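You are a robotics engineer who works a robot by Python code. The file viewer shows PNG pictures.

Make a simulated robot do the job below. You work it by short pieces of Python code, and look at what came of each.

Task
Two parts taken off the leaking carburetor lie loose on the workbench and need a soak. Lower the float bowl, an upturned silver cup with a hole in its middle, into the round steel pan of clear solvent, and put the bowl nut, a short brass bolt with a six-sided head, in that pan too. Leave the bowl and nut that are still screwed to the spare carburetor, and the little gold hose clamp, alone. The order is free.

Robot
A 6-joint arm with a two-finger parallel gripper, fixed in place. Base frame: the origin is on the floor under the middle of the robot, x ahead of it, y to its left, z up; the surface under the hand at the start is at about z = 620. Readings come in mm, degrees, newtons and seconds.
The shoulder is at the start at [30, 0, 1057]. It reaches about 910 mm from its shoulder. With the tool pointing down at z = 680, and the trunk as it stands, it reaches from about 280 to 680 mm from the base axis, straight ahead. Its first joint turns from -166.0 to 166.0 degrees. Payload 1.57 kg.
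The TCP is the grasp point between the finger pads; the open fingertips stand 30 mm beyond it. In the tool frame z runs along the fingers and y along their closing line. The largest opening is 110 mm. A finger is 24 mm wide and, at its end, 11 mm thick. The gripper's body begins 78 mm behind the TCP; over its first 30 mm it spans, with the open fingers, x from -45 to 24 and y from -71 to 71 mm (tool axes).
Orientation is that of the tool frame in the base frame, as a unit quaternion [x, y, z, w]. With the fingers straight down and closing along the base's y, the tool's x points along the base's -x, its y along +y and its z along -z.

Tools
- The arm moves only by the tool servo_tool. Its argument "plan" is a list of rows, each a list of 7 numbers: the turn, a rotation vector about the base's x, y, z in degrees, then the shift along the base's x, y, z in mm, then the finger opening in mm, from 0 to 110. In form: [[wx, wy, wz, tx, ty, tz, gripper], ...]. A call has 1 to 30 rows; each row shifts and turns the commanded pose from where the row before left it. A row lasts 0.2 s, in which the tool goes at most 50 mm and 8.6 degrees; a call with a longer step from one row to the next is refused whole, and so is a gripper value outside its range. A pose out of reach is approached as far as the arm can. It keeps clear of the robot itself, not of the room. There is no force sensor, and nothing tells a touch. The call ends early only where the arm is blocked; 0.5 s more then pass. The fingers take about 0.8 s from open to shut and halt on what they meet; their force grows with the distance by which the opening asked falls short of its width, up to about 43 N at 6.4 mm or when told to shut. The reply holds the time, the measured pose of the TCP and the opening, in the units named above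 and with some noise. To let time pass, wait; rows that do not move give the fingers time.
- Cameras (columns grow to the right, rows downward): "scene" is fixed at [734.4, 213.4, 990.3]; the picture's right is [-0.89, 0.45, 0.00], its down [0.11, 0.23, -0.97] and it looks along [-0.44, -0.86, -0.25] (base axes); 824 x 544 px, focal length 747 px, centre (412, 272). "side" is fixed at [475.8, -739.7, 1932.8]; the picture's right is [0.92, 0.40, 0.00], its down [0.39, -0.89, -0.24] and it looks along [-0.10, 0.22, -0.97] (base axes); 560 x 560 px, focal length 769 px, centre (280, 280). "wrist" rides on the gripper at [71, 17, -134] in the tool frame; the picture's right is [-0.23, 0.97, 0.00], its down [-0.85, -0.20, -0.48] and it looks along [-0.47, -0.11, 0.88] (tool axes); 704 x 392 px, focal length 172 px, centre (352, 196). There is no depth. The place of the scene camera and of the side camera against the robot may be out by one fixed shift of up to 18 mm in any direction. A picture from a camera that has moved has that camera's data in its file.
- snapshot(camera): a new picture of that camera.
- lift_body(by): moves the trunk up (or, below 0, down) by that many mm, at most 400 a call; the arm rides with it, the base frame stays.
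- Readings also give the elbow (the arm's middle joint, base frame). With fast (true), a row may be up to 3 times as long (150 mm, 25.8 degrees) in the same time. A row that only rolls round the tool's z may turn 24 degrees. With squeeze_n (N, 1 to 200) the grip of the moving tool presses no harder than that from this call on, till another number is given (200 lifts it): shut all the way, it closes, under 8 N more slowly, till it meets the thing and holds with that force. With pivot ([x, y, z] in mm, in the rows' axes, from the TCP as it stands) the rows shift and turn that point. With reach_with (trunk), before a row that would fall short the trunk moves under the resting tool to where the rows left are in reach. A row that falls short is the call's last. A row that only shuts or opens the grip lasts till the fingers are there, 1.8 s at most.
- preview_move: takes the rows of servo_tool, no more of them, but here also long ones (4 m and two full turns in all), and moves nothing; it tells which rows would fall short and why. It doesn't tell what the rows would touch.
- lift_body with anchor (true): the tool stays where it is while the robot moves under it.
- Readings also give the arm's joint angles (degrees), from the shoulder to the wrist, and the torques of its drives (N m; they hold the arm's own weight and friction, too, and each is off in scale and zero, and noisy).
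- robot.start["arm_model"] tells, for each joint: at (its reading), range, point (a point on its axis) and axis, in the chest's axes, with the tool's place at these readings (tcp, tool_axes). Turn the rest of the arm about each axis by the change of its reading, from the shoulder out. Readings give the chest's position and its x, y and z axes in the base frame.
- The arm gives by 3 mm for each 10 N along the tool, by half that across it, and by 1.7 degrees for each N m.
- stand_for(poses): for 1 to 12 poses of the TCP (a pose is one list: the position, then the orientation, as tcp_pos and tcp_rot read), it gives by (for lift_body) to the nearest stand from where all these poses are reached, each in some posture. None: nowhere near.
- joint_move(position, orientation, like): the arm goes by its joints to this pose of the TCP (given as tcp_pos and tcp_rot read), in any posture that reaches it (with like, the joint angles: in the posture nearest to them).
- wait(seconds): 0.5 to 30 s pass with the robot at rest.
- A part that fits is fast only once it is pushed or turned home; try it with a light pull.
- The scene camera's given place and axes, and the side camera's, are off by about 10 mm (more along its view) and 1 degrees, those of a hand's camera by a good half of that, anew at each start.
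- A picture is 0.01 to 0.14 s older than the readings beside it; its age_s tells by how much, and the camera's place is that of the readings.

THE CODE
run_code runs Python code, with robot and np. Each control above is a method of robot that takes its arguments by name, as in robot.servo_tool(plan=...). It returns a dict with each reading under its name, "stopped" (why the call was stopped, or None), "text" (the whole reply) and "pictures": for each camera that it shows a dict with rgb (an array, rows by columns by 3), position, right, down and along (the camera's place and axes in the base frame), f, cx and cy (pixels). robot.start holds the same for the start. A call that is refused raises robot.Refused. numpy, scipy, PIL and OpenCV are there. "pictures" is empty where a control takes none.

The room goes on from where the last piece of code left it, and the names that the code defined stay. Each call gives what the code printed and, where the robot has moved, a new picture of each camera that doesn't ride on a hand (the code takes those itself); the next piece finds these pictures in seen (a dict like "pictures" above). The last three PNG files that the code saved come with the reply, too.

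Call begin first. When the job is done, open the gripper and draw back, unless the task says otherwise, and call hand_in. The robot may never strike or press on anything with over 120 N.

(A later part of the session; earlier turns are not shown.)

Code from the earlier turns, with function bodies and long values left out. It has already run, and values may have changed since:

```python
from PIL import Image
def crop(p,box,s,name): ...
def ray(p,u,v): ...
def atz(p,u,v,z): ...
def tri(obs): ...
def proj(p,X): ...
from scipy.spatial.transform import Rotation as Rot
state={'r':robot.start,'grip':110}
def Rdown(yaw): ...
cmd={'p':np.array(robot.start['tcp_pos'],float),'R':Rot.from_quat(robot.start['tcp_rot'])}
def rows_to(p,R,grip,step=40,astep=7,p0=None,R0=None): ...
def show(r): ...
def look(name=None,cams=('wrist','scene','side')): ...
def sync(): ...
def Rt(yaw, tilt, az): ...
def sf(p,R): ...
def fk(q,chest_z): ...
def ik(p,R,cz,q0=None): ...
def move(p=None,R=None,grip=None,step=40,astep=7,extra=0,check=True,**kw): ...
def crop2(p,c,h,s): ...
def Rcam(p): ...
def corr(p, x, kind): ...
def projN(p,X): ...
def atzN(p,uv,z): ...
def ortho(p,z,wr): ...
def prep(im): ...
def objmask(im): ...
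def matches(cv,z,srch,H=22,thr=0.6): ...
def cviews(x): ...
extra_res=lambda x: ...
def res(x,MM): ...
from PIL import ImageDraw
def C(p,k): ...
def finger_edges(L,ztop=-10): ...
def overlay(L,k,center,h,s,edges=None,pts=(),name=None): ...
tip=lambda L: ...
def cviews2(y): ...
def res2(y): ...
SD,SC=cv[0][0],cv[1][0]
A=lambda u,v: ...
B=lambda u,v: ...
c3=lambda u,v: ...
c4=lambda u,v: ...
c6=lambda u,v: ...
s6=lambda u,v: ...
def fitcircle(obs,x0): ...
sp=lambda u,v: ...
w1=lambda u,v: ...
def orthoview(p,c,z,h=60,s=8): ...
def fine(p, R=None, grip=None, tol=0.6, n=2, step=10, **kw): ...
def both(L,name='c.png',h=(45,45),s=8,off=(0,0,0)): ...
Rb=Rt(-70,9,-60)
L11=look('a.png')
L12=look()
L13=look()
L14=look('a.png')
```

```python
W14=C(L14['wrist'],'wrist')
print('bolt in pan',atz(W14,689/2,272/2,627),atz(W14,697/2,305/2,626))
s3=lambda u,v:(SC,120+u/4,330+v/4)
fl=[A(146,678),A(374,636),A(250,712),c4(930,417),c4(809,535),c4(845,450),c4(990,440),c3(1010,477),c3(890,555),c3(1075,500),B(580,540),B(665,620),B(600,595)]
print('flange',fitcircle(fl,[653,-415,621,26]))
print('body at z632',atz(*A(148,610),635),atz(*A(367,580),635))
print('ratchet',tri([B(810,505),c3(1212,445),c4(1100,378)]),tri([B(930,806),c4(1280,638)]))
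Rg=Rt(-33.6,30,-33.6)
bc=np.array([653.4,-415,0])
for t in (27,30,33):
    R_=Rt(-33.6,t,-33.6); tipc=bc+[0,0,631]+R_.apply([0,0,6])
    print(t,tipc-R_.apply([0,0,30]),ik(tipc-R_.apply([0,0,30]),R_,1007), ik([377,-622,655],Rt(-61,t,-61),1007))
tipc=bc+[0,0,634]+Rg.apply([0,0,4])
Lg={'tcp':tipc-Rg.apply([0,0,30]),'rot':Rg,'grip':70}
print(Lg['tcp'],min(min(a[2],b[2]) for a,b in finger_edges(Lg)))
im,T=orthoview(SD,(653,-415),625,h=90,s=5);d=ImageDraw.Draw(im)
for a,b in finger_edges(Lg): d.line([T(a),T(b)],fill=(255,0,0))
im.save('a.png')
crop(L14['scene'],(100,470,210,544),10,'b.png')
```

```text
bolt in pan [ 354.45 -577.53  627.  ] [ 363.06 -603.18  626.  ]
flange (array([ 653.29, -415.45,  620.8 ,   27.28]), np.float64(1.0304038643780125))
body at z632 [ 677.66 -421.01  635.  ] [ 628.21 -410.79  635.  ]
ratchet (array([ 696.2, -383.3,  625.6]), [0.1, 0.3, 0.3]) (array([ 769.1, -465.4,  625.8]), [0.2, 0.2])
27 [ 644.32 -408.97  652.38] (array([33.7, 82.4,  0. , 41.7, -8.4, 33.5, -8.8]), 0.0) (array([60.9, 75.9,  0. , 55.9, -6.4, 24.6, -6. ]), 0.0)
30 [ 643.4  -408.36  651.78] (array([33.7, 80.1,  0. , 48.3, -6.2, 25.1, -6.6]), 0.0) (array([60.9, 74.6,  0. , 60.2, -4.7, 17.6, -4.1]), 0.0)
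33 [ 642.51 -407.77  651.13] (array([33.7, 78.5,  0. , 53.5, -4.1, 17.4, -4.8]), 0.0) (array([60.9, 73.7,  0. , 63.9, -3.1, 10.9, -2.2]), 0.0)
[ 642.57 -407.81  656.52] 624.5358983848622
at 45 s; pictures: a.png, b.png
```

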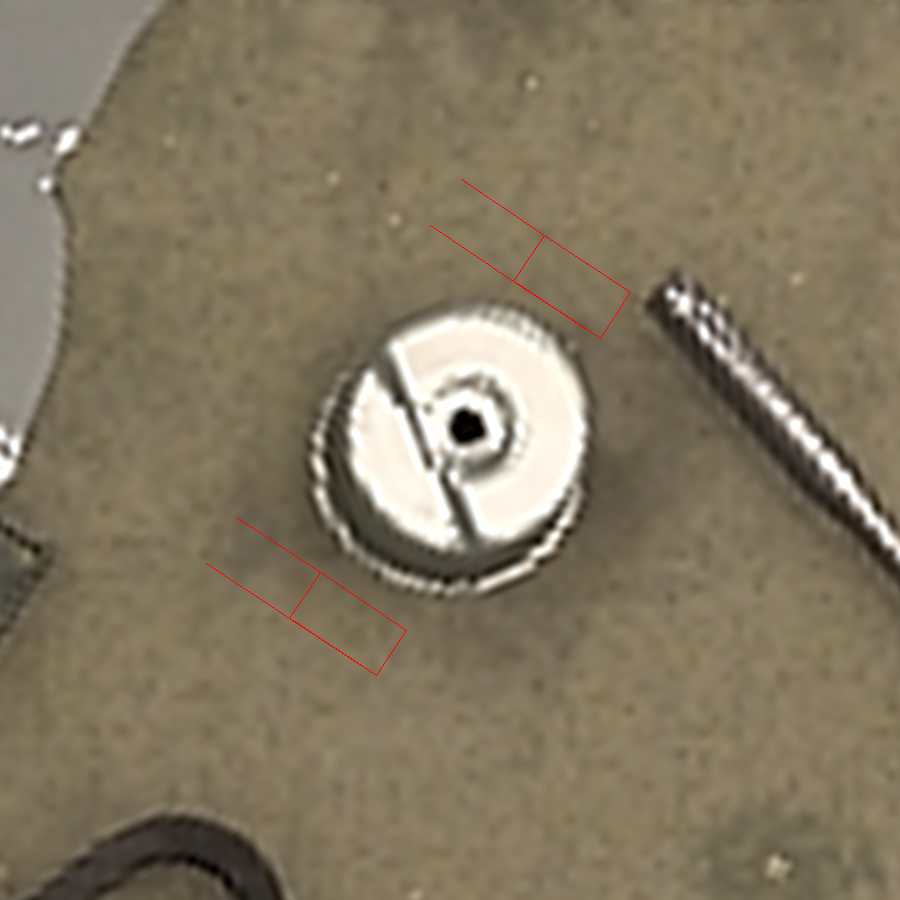

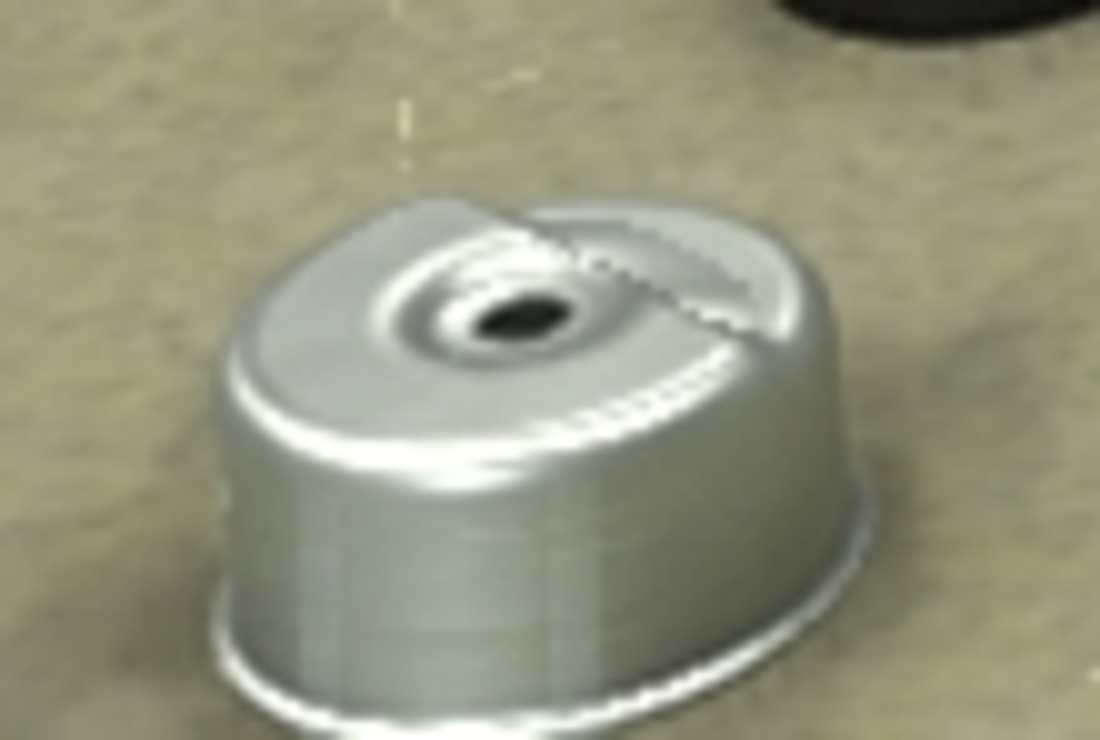

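```python
Rg=Rt(-25,29,-25)
bc=np.array([653.3,-415.3,0])
Pg=bc+[0,0,634]+Rg.apply([0,0,4-30])
print(Pg,ik(Pg,Rg,1007))
move([358,-580,790],step=15)
move(Pg+[0,0,120],Rg,grip=68,step=30,astep=5)
move(Pg+[0,0,35],step=15,extra=3)
L15=look()
a=overlay(L15,'scene',tip(L15)+[0,0,-10],(90,60),4)
b=overlay(L15,'wrist',tip(L15),(90,60),4)
Image.fromarray(np.hstack([np.array(a),np.array(b)])).save('c.png')
crop(L15['wrist'],(260,60,460,230),6,'a.png')
```

```text
[ 641.88 -409.97  656.74] (array([ 35.6,  80.3,   0. ,  46.3,   4.6,  29.3, -27.6]), 0.0)
{'t': 45.7, 'stopped': None, 'tcp_pos': [357.5, -581.3, 788.6], 'tcp_rot': [0.571, 0.817, -0.035, 0.073], 'grip_width': 25.8, 'joint angles': [60.6, 63.9, 0.0, 50.3, -18.0, 66.2, -8.9], 'joint torques': [2.21, -21.2, -0.19, -8.17, -0.13, -0.03, -0.36], 'chest position': [-0.1, 0.2, 1006.8]}
   err [-0.5 -1.3 -1.4] [-0.3 -0.1  0.1]
{'t': 48.5, 'stopped': None, 'tcp_pos': [643.0, -410.1, 773.8], 'tcp_rot': [0.21, 0.945, -0.058, 0.244], 'grip_width': 68.2, 'joint angles': [35.3, 66.1, 0.0, 53.7, -0.3, 36.8, -26.3], 'joint torques': [2.68, -21.77, -0.22, -8.09, 0.02, -0.44, -0.34], 'chest position': [-0.3, 0.3, 1006.8]}
   err [ 1.1 -0.1 -2.9] [-0.4  0.1 -0.2]
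{'t': 50.3, 'stopped': None, 'tcp_pos': [643.1, -409.0, 689.3], 'tcp_rot': [0.21, 0.945, -0.055, 0.246], 'grip_width': 68.2, 'joint angles': [35.3, 75.5, 0.0, 50.3, 3.6, 29.8, -26.7], 'joint torques': [2.12, -22.28, -0.26, -7.49, 0.08, -0.51, -0.35], 'chest position': [-0.2, 0.3, 1006.8]}
   err [ 1.2  1.  -2.4] [-0.1 -0.2 -0.1]
scene box (58, 432, 238, 552) scale 4
wrist box (260, 121, 440, 241) scale 4
at 50 s; pictures: scene, side, c.png, a.png
```

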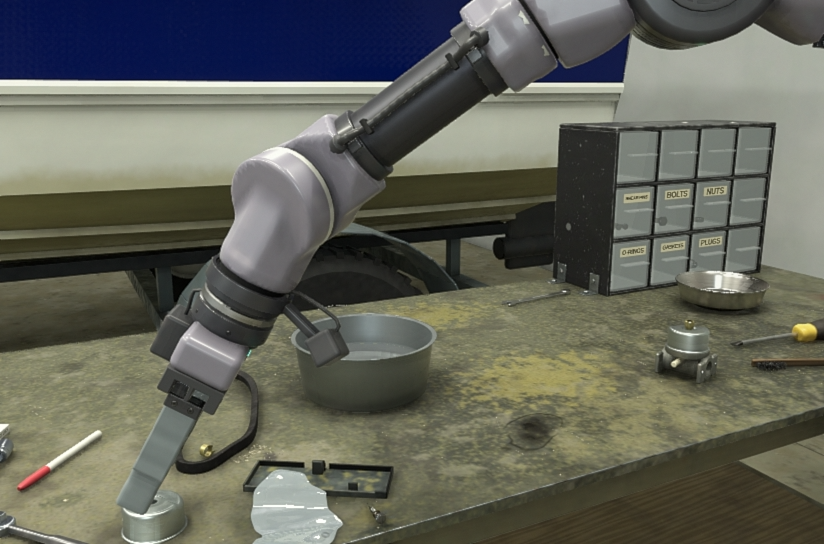

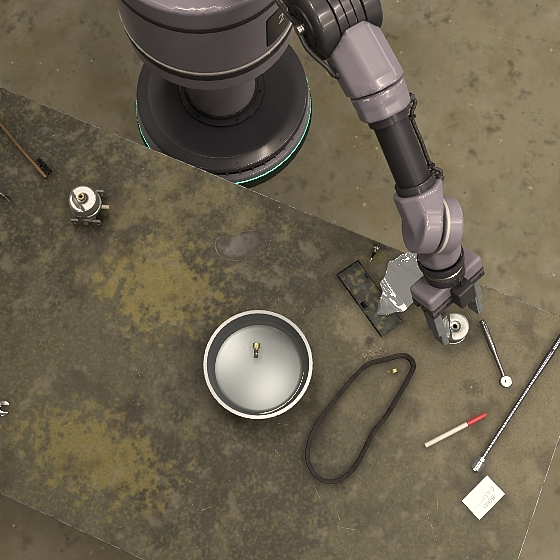

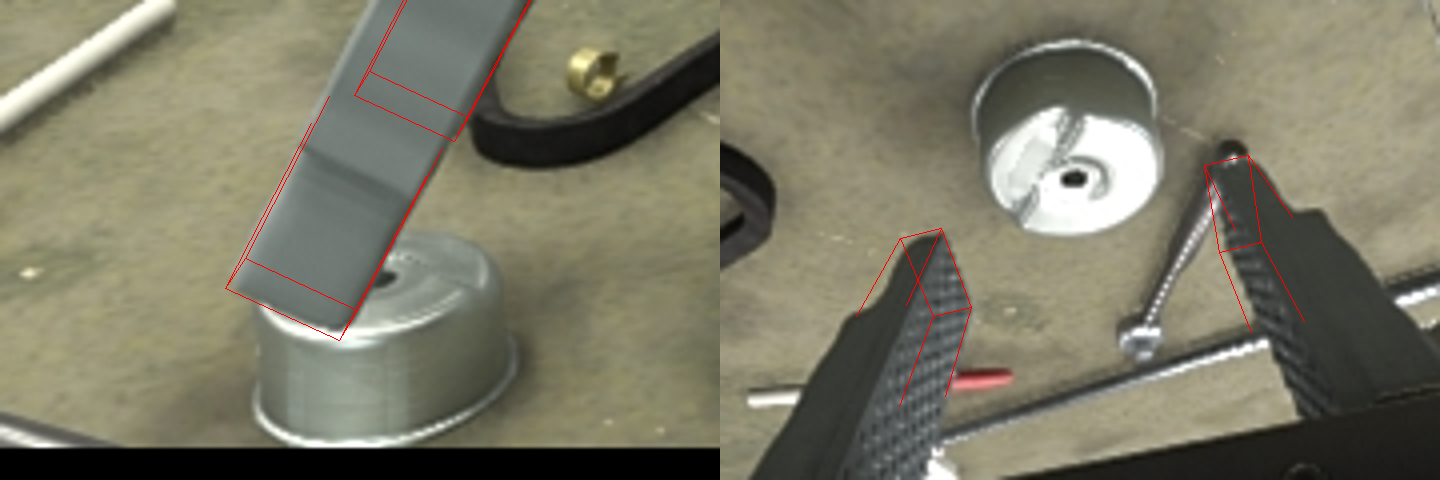

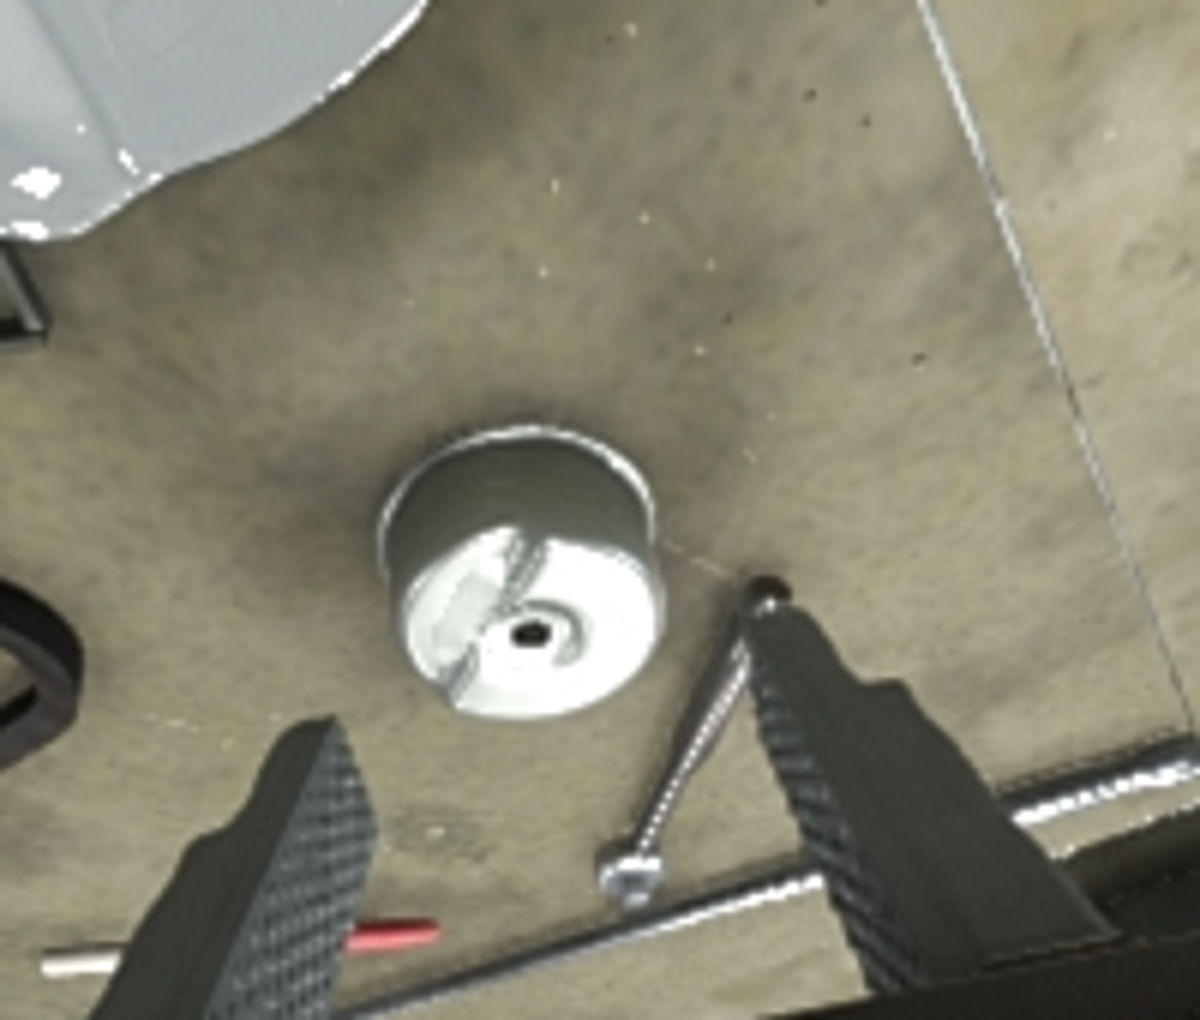

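```python
W15=C(L15['wrist'],'wrist')
print('hole',atz(W15,260+530/6,60+634/6,643.4))
move(Pg+[-0.5,-0.8,2.6],step=7,extra=3)
L16=look(); both(L16,'a.png',h=(70,60),s=5,off=(0,0,15))
```

```text
hole [ 654.83 -413.95  643.4 ]
{'t': 52.0, 'stopped': None, 'tcp_pos': [641.3, -408.3, 658.5], 'tcp_rot': [0.21, 0.945, -0.056, 0.246], 'grip_width': 68.2, 'joint angles': [35.4, 79.7, 0.0, 47.5, 4.7, 28.3, -27.0], 'joint torques': [2.03, -22.05, -0.1, -7.85, 0.06, -0.44, -0.3], 'chest position': [-0.2, 0.3, 1006.8]}
   err [-0.1  2.5 -0.8] [-0.2 -0.1 -0.1]
scene box (81, 438, 221, 558) scale 5
wrist box (282, 120, 422, 240) scale 5
at 52 s; pictures: scene, side, a.png
```

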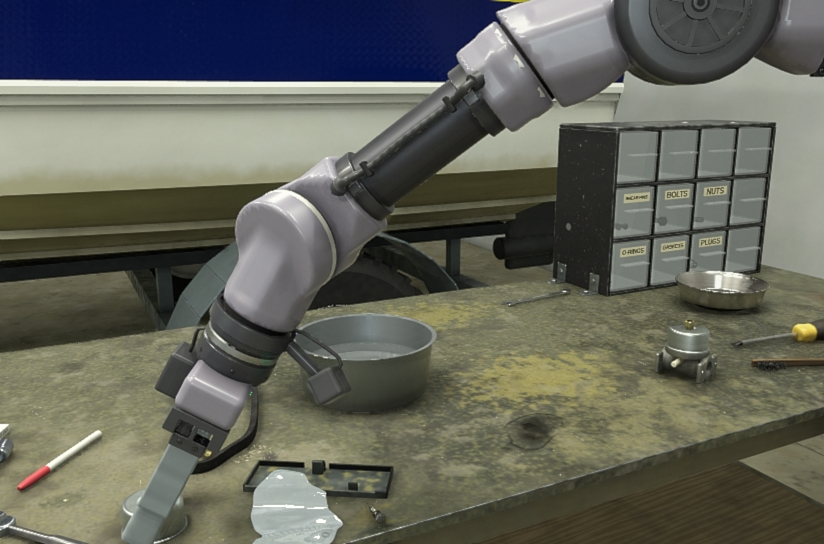

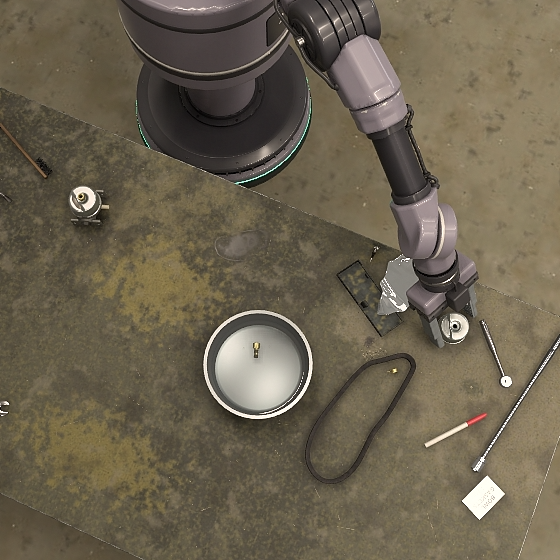

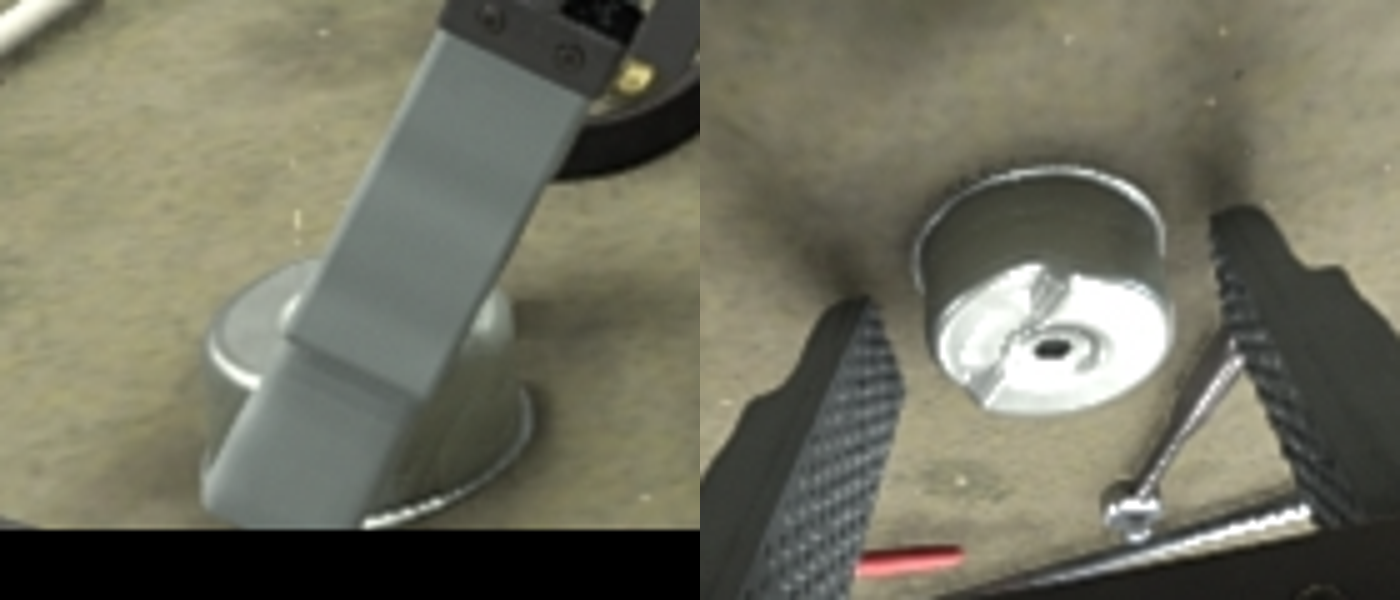

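```python
move(cmd['p']+[0.8,-0.8,-1],extra=2)
move(grip=0,extra=6,squeeze_n=15)
Pgrasp=np.array(state['r']['tcp_pos']);Rgrasp=Rot.from_quat(state['r']['tcp_rot'])
L17=look(); both(L17,'a.png',h=(70,60),s=5,off=(0,0,15))
move(cmd['p']+[0,0,25],step=6,extra=3)
L18=look(); both(L18,'b.png',h=(70,60),s=5,off=(0,0,5))
```

```text
{'t': 52.7, 'stopped': None, 'tcp_pos': [641.9, -410.3, 657.3], 'tcp_rot': [0.21, 0.945, -0.055, 0.246], 'grip_width': 68.2, 'joint angles': [35.4, 80.4, 0.0, 46.1, 4.3, 29.0, -27.1], 'joint torques': [2.2, -22.39, -0.25, -7.44, 0.11, -0.54, -0.35], 'chest position': [-0.2, 0.3, 1006.8]}
   err [-0.3  1.3 -1. ] [-0.1 -0.2 -0.1]
{'t': 55.9, 'stopped': None, 'tcp_pos': [641.9, -410.2, 657.3], 'tcp_rot': [0.21, 0.945, -0.055, 0.246], 'grip_width': 49.4, 'joint angles': [35.4, 80.4, 0.0, 46.1, 4.3, 29.0, -27.1], 'joint torques': [2.3, -22.06, -0.16, -7.72, 0.05, -0.46, -0.34], 'chest position': [-0.2, 0.3, 1006.8]}
   err [-0.3  1.4 -1. ] [-0.1 -0.2 -0.1]
scene box (80, 439, 220, 559) scale 5
wrist box (281, 122, 421, 242) scale 5
{'t': 57.6, 'stopped': None, 'tcp_pos': [642.7, -411.5, 681.5], 'tcp_rot': [0.21, 0.945, -0.055, 0.246], 'grip_width': 49.4, 'joint angles': [35.5, 77.0, 0.0, 48.8, 3.8, 29.9, -27.1], 'joint torques': [2.06, -21.95, -0.39, -7.89, 0.07, -0.39, -0.35], 'chest position': [-0.2, 0.3, 1006.8]}
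   err [ 0.5  0.1 -1.8] [-0.1 -0.2 -0.1]
scene box (77, 423, 217, 543) scale 5
wrist box (282, 121, 422, 241) scale 5
at 58 s; pictures: scene, side, a.png, b.png
```

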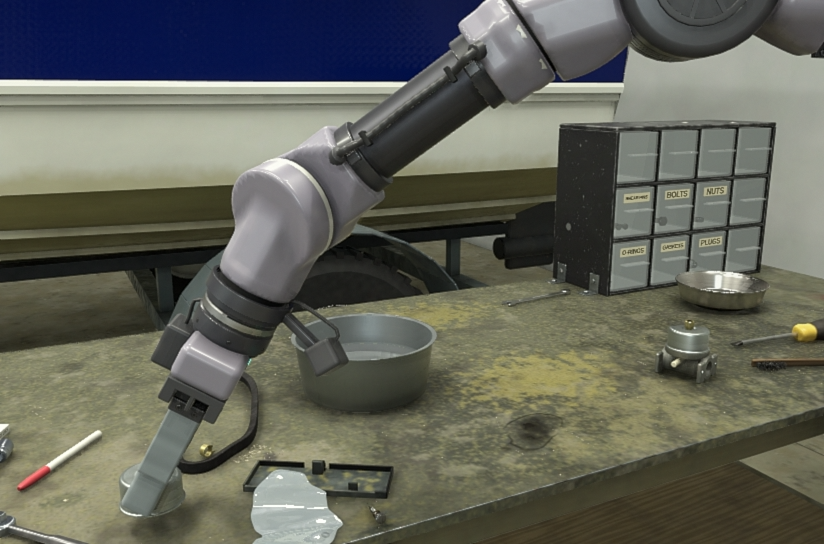

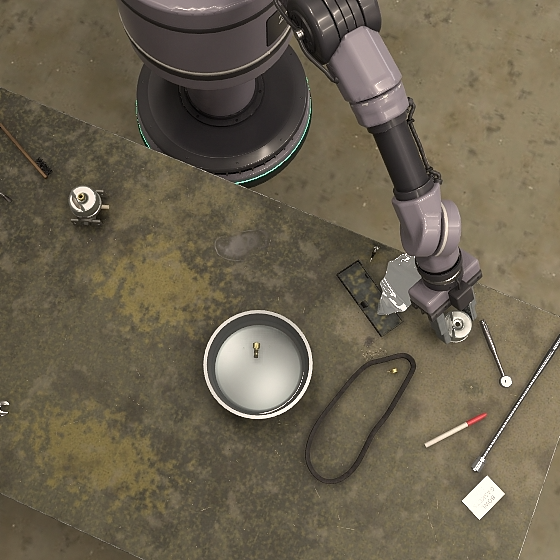

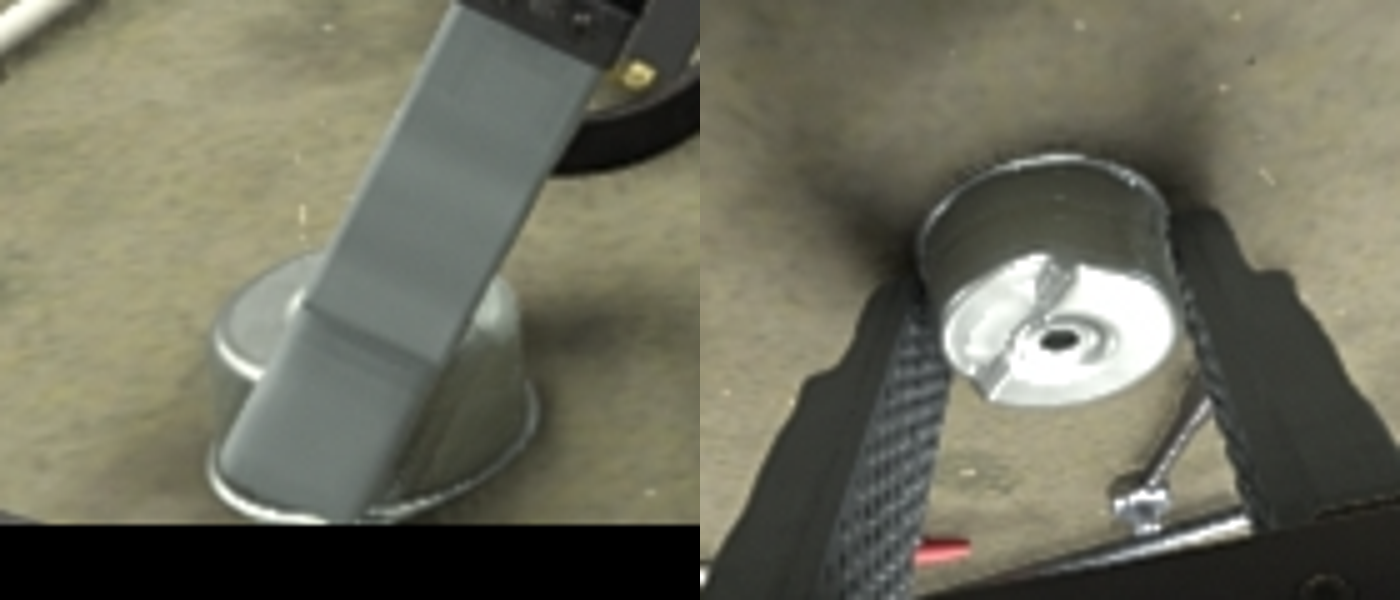

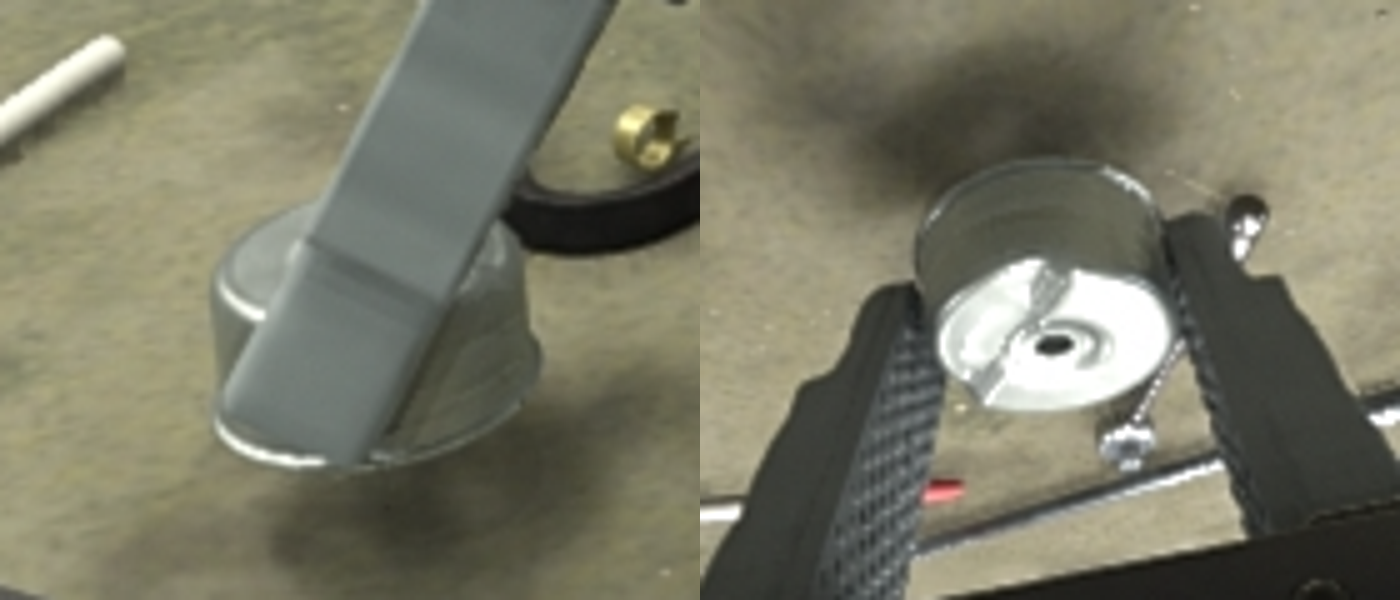

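```python
off=np.array([653.3,-415.3,619.5])-Pgrasp
dz=Rot.from_euler('z',-35,degrees=True)
Rp=dz*Rg; offp=dz.apply(off)
Pp=np.array([386.5,-636,622.5])-offp
print(Pp,ik(Pp,Rp,1007))
move([642,-411,785],step=15)
move([Pp[0],Pp[1],780],Rp,step=18,astep=3,extra=3)
L19=look('a.png'); both(L19,'b.png',h=(90,90),s=4,off=(0,0,-40))
```

```text
[ 380.09 -625.28  660.3 ] (array([61. , 75.1,  0. , 57.4, -3.9, 21.4, -7.6]), 0.0)
{'t': 59.5, 'stopped': None, 'tcp_pos': [644.0, -412.5, 784.5], 'tcp_rot': [0.21, 0.944, -0.056, 0.247], 'grip_width': 49.4, 'joint angles': [35.5, 65.5, 0.0, 53.2, -0.6, 38.0, -26.7], 'joint torques': [2.48, -21.74, -0.28, -8.65, -0.04, -0.39, -0.36], 'chest position': [-0.1, 0.2, 1006.8]}
   err [ 2.  -1.5 -0.5] [-0.3 -0.3 -0.1]
{'t': 64.0, 'stopped': None, 'tcp_pos': [380.4, -624.6, 777.9], 'tcp_rot': [0.483, 0.838, -0.128, 0.218], 'grip_width': 49.4, 'joint angles': [60.7, 61.0, 0.0, 64.1, -7.3, 29.6, -8.5], 'joint torques': [1.78, -21.45, -0.27, -7.76, -0.15, -0.57, -0.31], 'chest position': [-0.2, 0.3, 1006.8]}
   err [ 0.3  0.7 -2.1] [-0.4  0.   0. ]
scene box (255, 224, 435, 404) scale 4
wrist box (261, 91, 441, 271) scale 4
at 64 s; pictures: scene, side, a.png, b.png
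```

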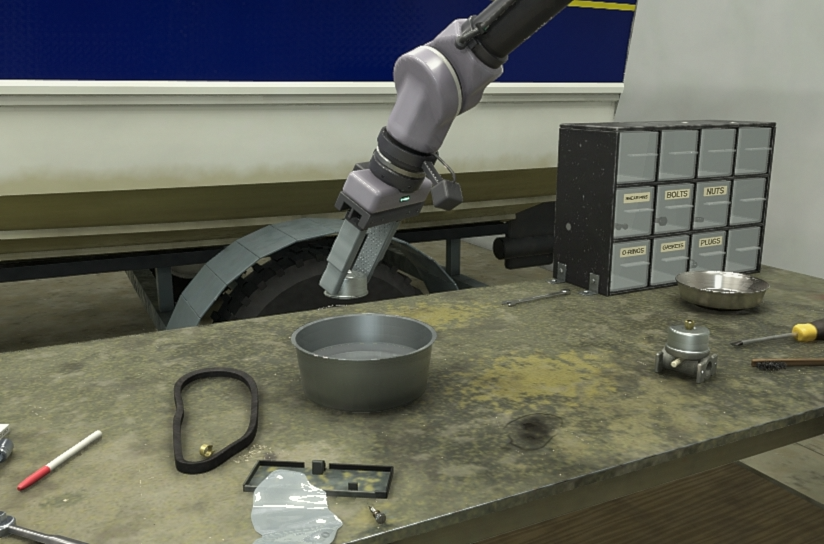

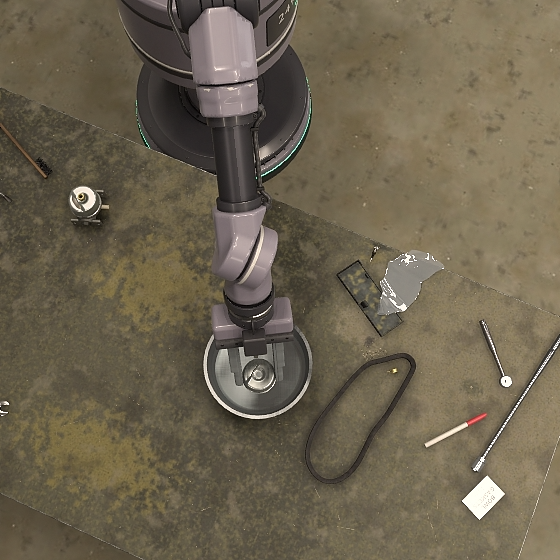

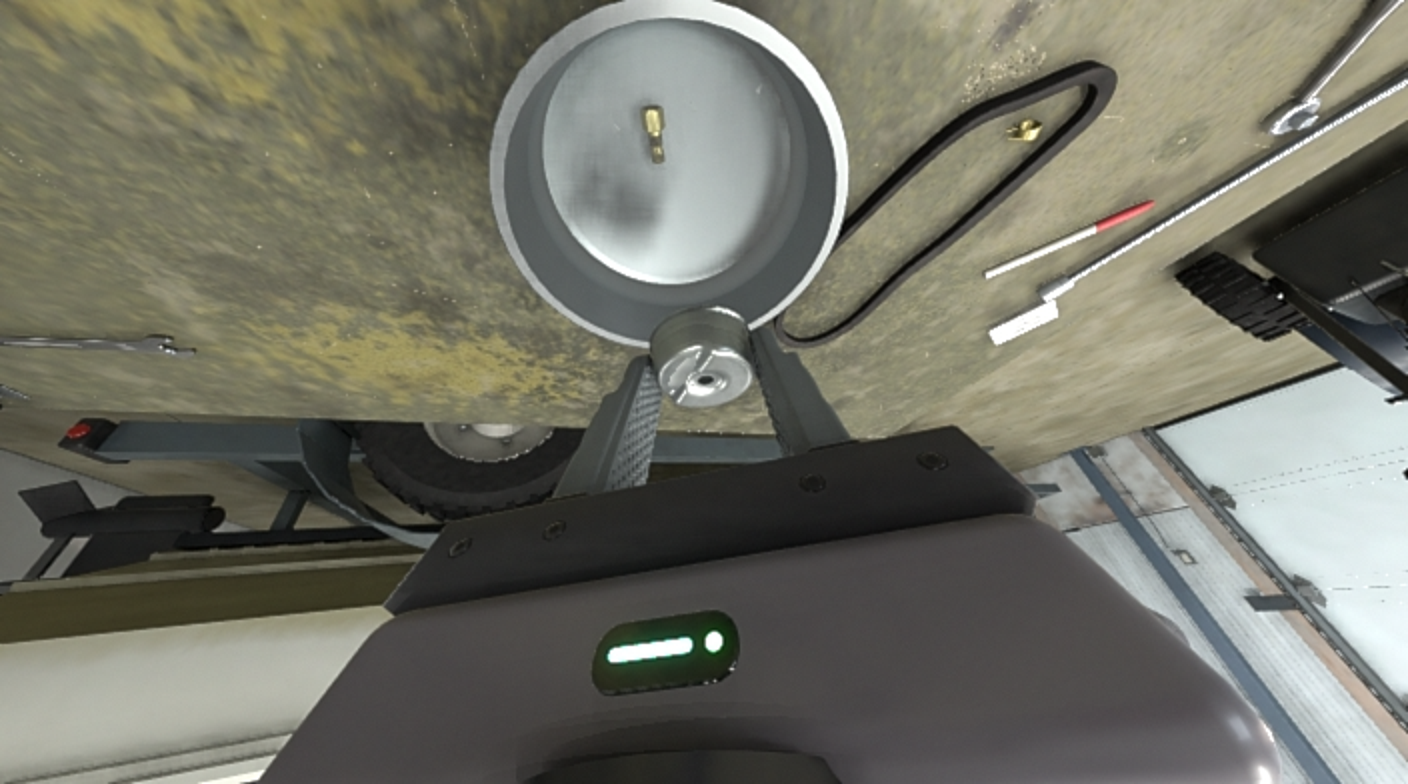

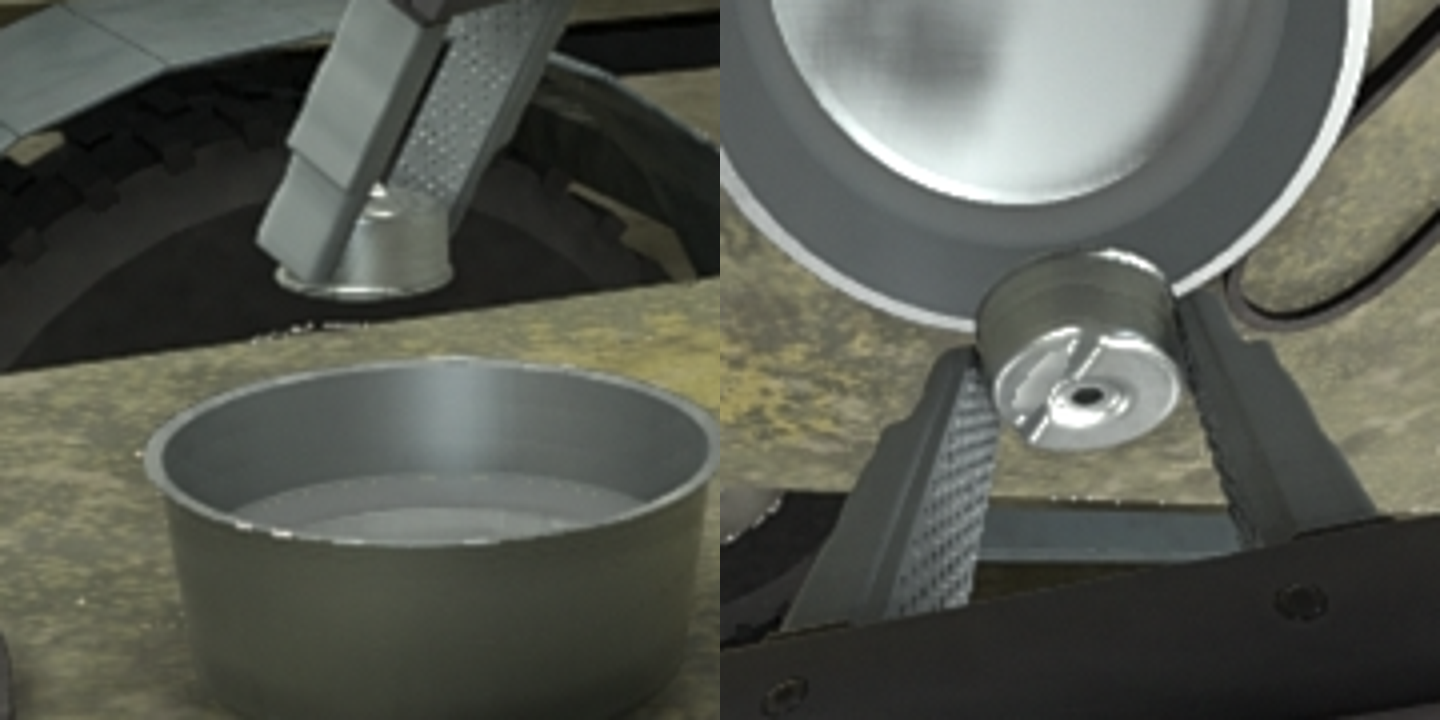

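```python
W19=C(L19['wrist'],'wrist')
print('bolt head',tri([(W14,(262+(1053-720)/4),90+203/4),(W19,653/2,121/2),(SD,256.5,346)]))
move([Pp[0],Pp[1],705],step=12)
move([Pp[0],Pp[1],669],step=5,extra=3)
L20=look(); both(L20,'b.png',h=(90,90),s=4,off=(0,0,60))
```

```text
bolt head (array([ 355.3, -580. ,  639.1]), [0.3, 0.4, 0.2])
{'t': 65.8, 'stopped': None, 'tcp_pos': [377.2, -624.9, 702.0], 'tcp_rot': [0.483, 0.838, -0.128, 0.218], 'grip_width': 49.4, 'joint angles': [60.9, 69.1, 0.0, 62.1, -5.1, 22.5, -7.1], 'joint torques': [1.97, -22.01, -0.26, -7.31, -0.02, -0.63, -0.31], 'chest position': [-0.2, 0.3, 1006.8]}
   err [-2.9  0.4 -3. ] [-0.4  0.   0. ]
{'t': 68.1, 'stopped': None, 'tcp_pos': [381.0, -625.5, 665.5], 'tcp_rot': [0.483, 0.838, -0.128, 0.218], 'grip_width': 49.4, 'joint angles': [60.8, 74.2, 0.0, 58.6, -4.8, 20.7, -6.4], 'joint torques': [2.02, -21.82, -0.26, -7.19, -0.05, -0.55, -0.35], 'chest position': [-0.2, 0.3, 1006.8]}
   err [ 0.9 -0.2 -3.5] [-0.4  0.   0. ]
scene box (255, 234, 435, 414) scale 4
wrist box (263, 92, 443, 272) scale 4
at 68 s; pictures: scene, side, b.png
```

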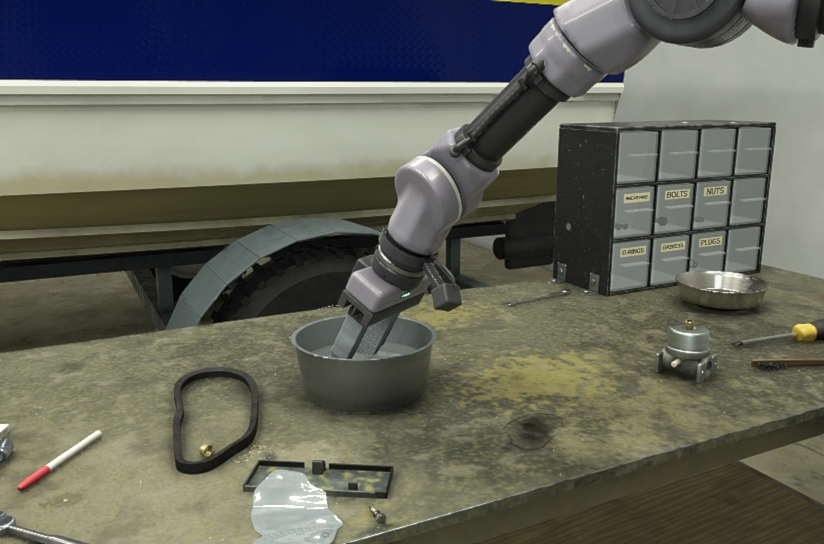

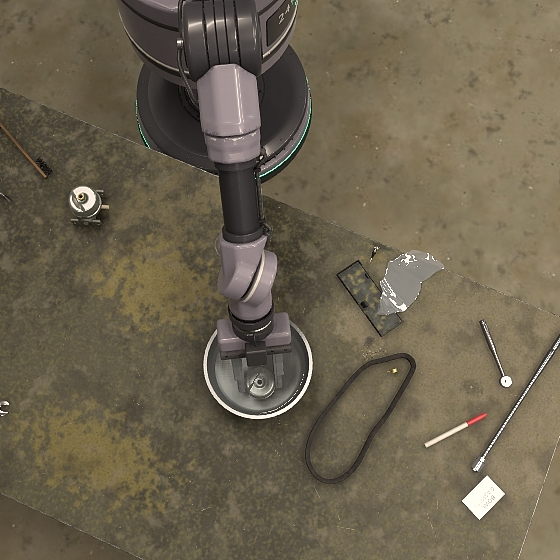

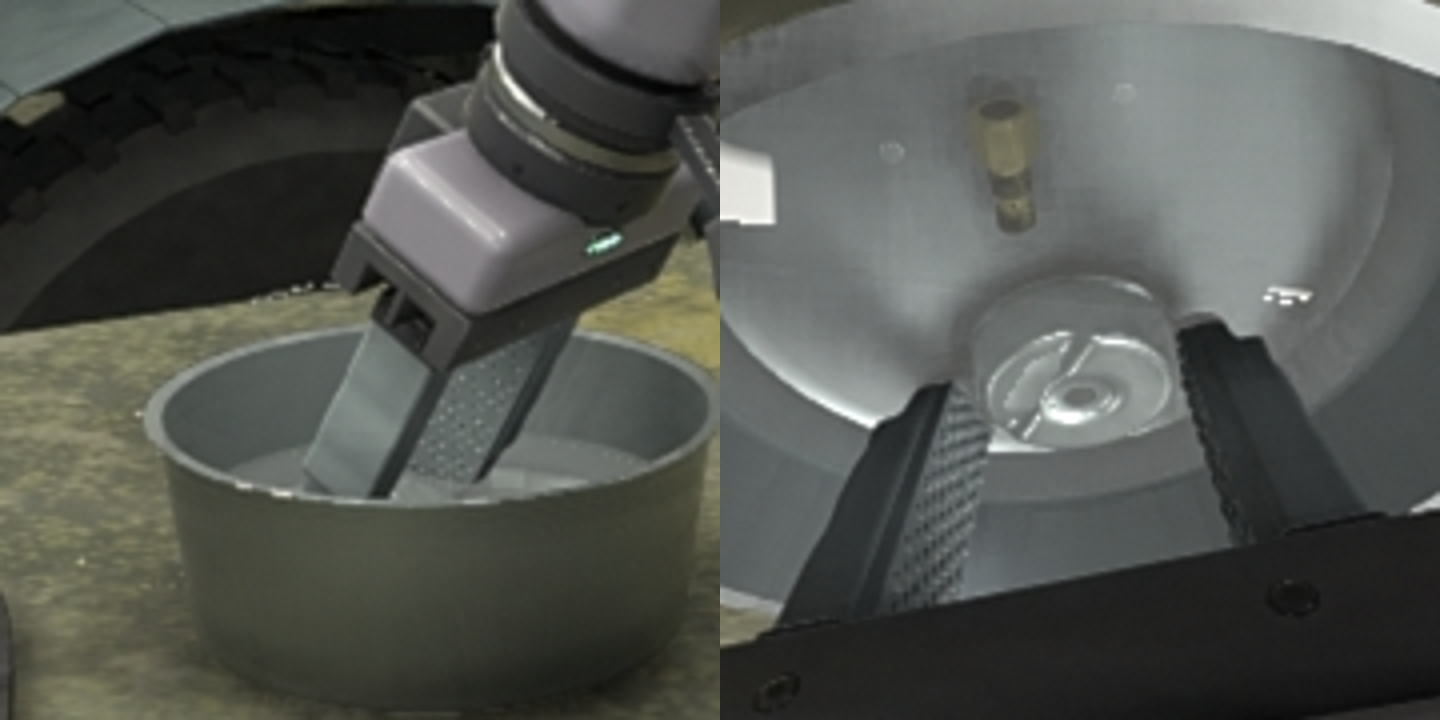

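```python
move(cmd['p']+[0,0,-3],step=1.5,extra=2)
move(cmd['p']+[0,0,-2.5],step=1.5,extra=2)
L21=look(); both(L21,'a.png',h=(60,60),s=6,off=(0,0,60))
move(grip=66,extra=6)
L22=look(); both(L22,'b.png',h=(60,60),s=6,off=(0,0,60))
move(cmd['p']+[0,0,45],step=6)
move(cmd['p']+[-4,7,65],step=12,extra=2)
state['r']=robot.wait(seconds=4)
L23=look('c.png')
```

```text
{'t': 69.0, 'stopped': None, 'tcp_pos': [379.8, -627.0, 662.7], 'tcp_rot': [0.483, 0.838, -0.128, 0.218], 'grip_width': 49.4, 'joint angles': [60.8, 74.5, 0.0, 58.3, -4.8, 20.7, -6.4], 'joint torques': [2.07, -21.45, -0.31, -7.34, -0.03, -0.54, -0.34], 'chest position': [-0.2, 0.3, 1006.8]}
   err [-0.3 -1.7 -3.3] [-0.4  0.   0. ]
{'t': 69.9, 'stopped': None, 'tcp_pos': [380.7, -625.7, 661.2], 'tcp_rot': [0.483, 0.838, -0.128, 0.218], 'grip_width': 49.4, 'joint angles': [60.8, 74.7, 0.0, 58.3, -4.6, 20.4, -6.5], 'joint torques': [2.08, -21.01, -0.16, -7.52, -0.15, -0.42, -0.34], 'chest position': [-0.2, 0.3, 1006.8]}
   err [ 0.6 -0.4 -2.3] [-0.4  0.   0. ]
scene box (285, 267, 405, 387) scale 6
wrist box (293, 120, 413, 240) scale 6
{'t': 71.9, 'stopped': None, 'tcp_pos': [380.6, -625.8, 661.2], 'tcp_rot': [0.483, 0.838, -0.128, 0.218], 'grip_width': 66.6, 'joint angles': [60.8, 74.7, 0.0, 58.3, -4.6, 20.4, -6.5], 'joint torques': [2.09, -21.48, -0.16, -7.18, -0.05, -0.48, -0.32], 'chest position': [-0.2, 0.3, 1006.8]}
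   err [ 0.5 -0.5 -2.3] [-0.4  0.   0. ]
scene box (285, 267, 405, 387) scale 6
wrist box (293, 120, 413, 240) scale 6
{'t': 73.9, 'stopped': None, 'tcp_pos': [378.2, -625.2, 706.3], 'tcp_rot': [0.483, 0.838, -0.129, 0.218], 'grip_width': 66.6, 'joint angles': [60.9, 68.9, 0.0, 61.9, -5.2, 22.9, -7.3], 'joint torques': [2.81, -21.55, -0.31, -7.43, 0.01, -0.42, -0.37], 'chest position': [-0.2, 0.3, 1006.8]}
   err [-1.9  0.1 -2.2] [-0.5  0.1  0. ]
{'t': 75.7, 'stopped': None, 'tcp_pos': [374.2, -617.6, 771.6], 'tcp_rot': [0.484, 0.838, -0.129, 0.219], 'grip_width': 66.6, 'joint angles': [61.0, 60.0, 0.0, 67.6, -6.2, 26.7, -8.2], 'joint torques': [2.15, -20.57, -0.11, -7.98, -0.16, -0.43, -0.36], 'chest position': [-0.2, 0.2, 1006.8]}
   err [-1.9  0.7 -1.9] [-0.5 -0.  -0.1]
at 80 s; pictures: scene, side, a.png, b.png, c.png
```

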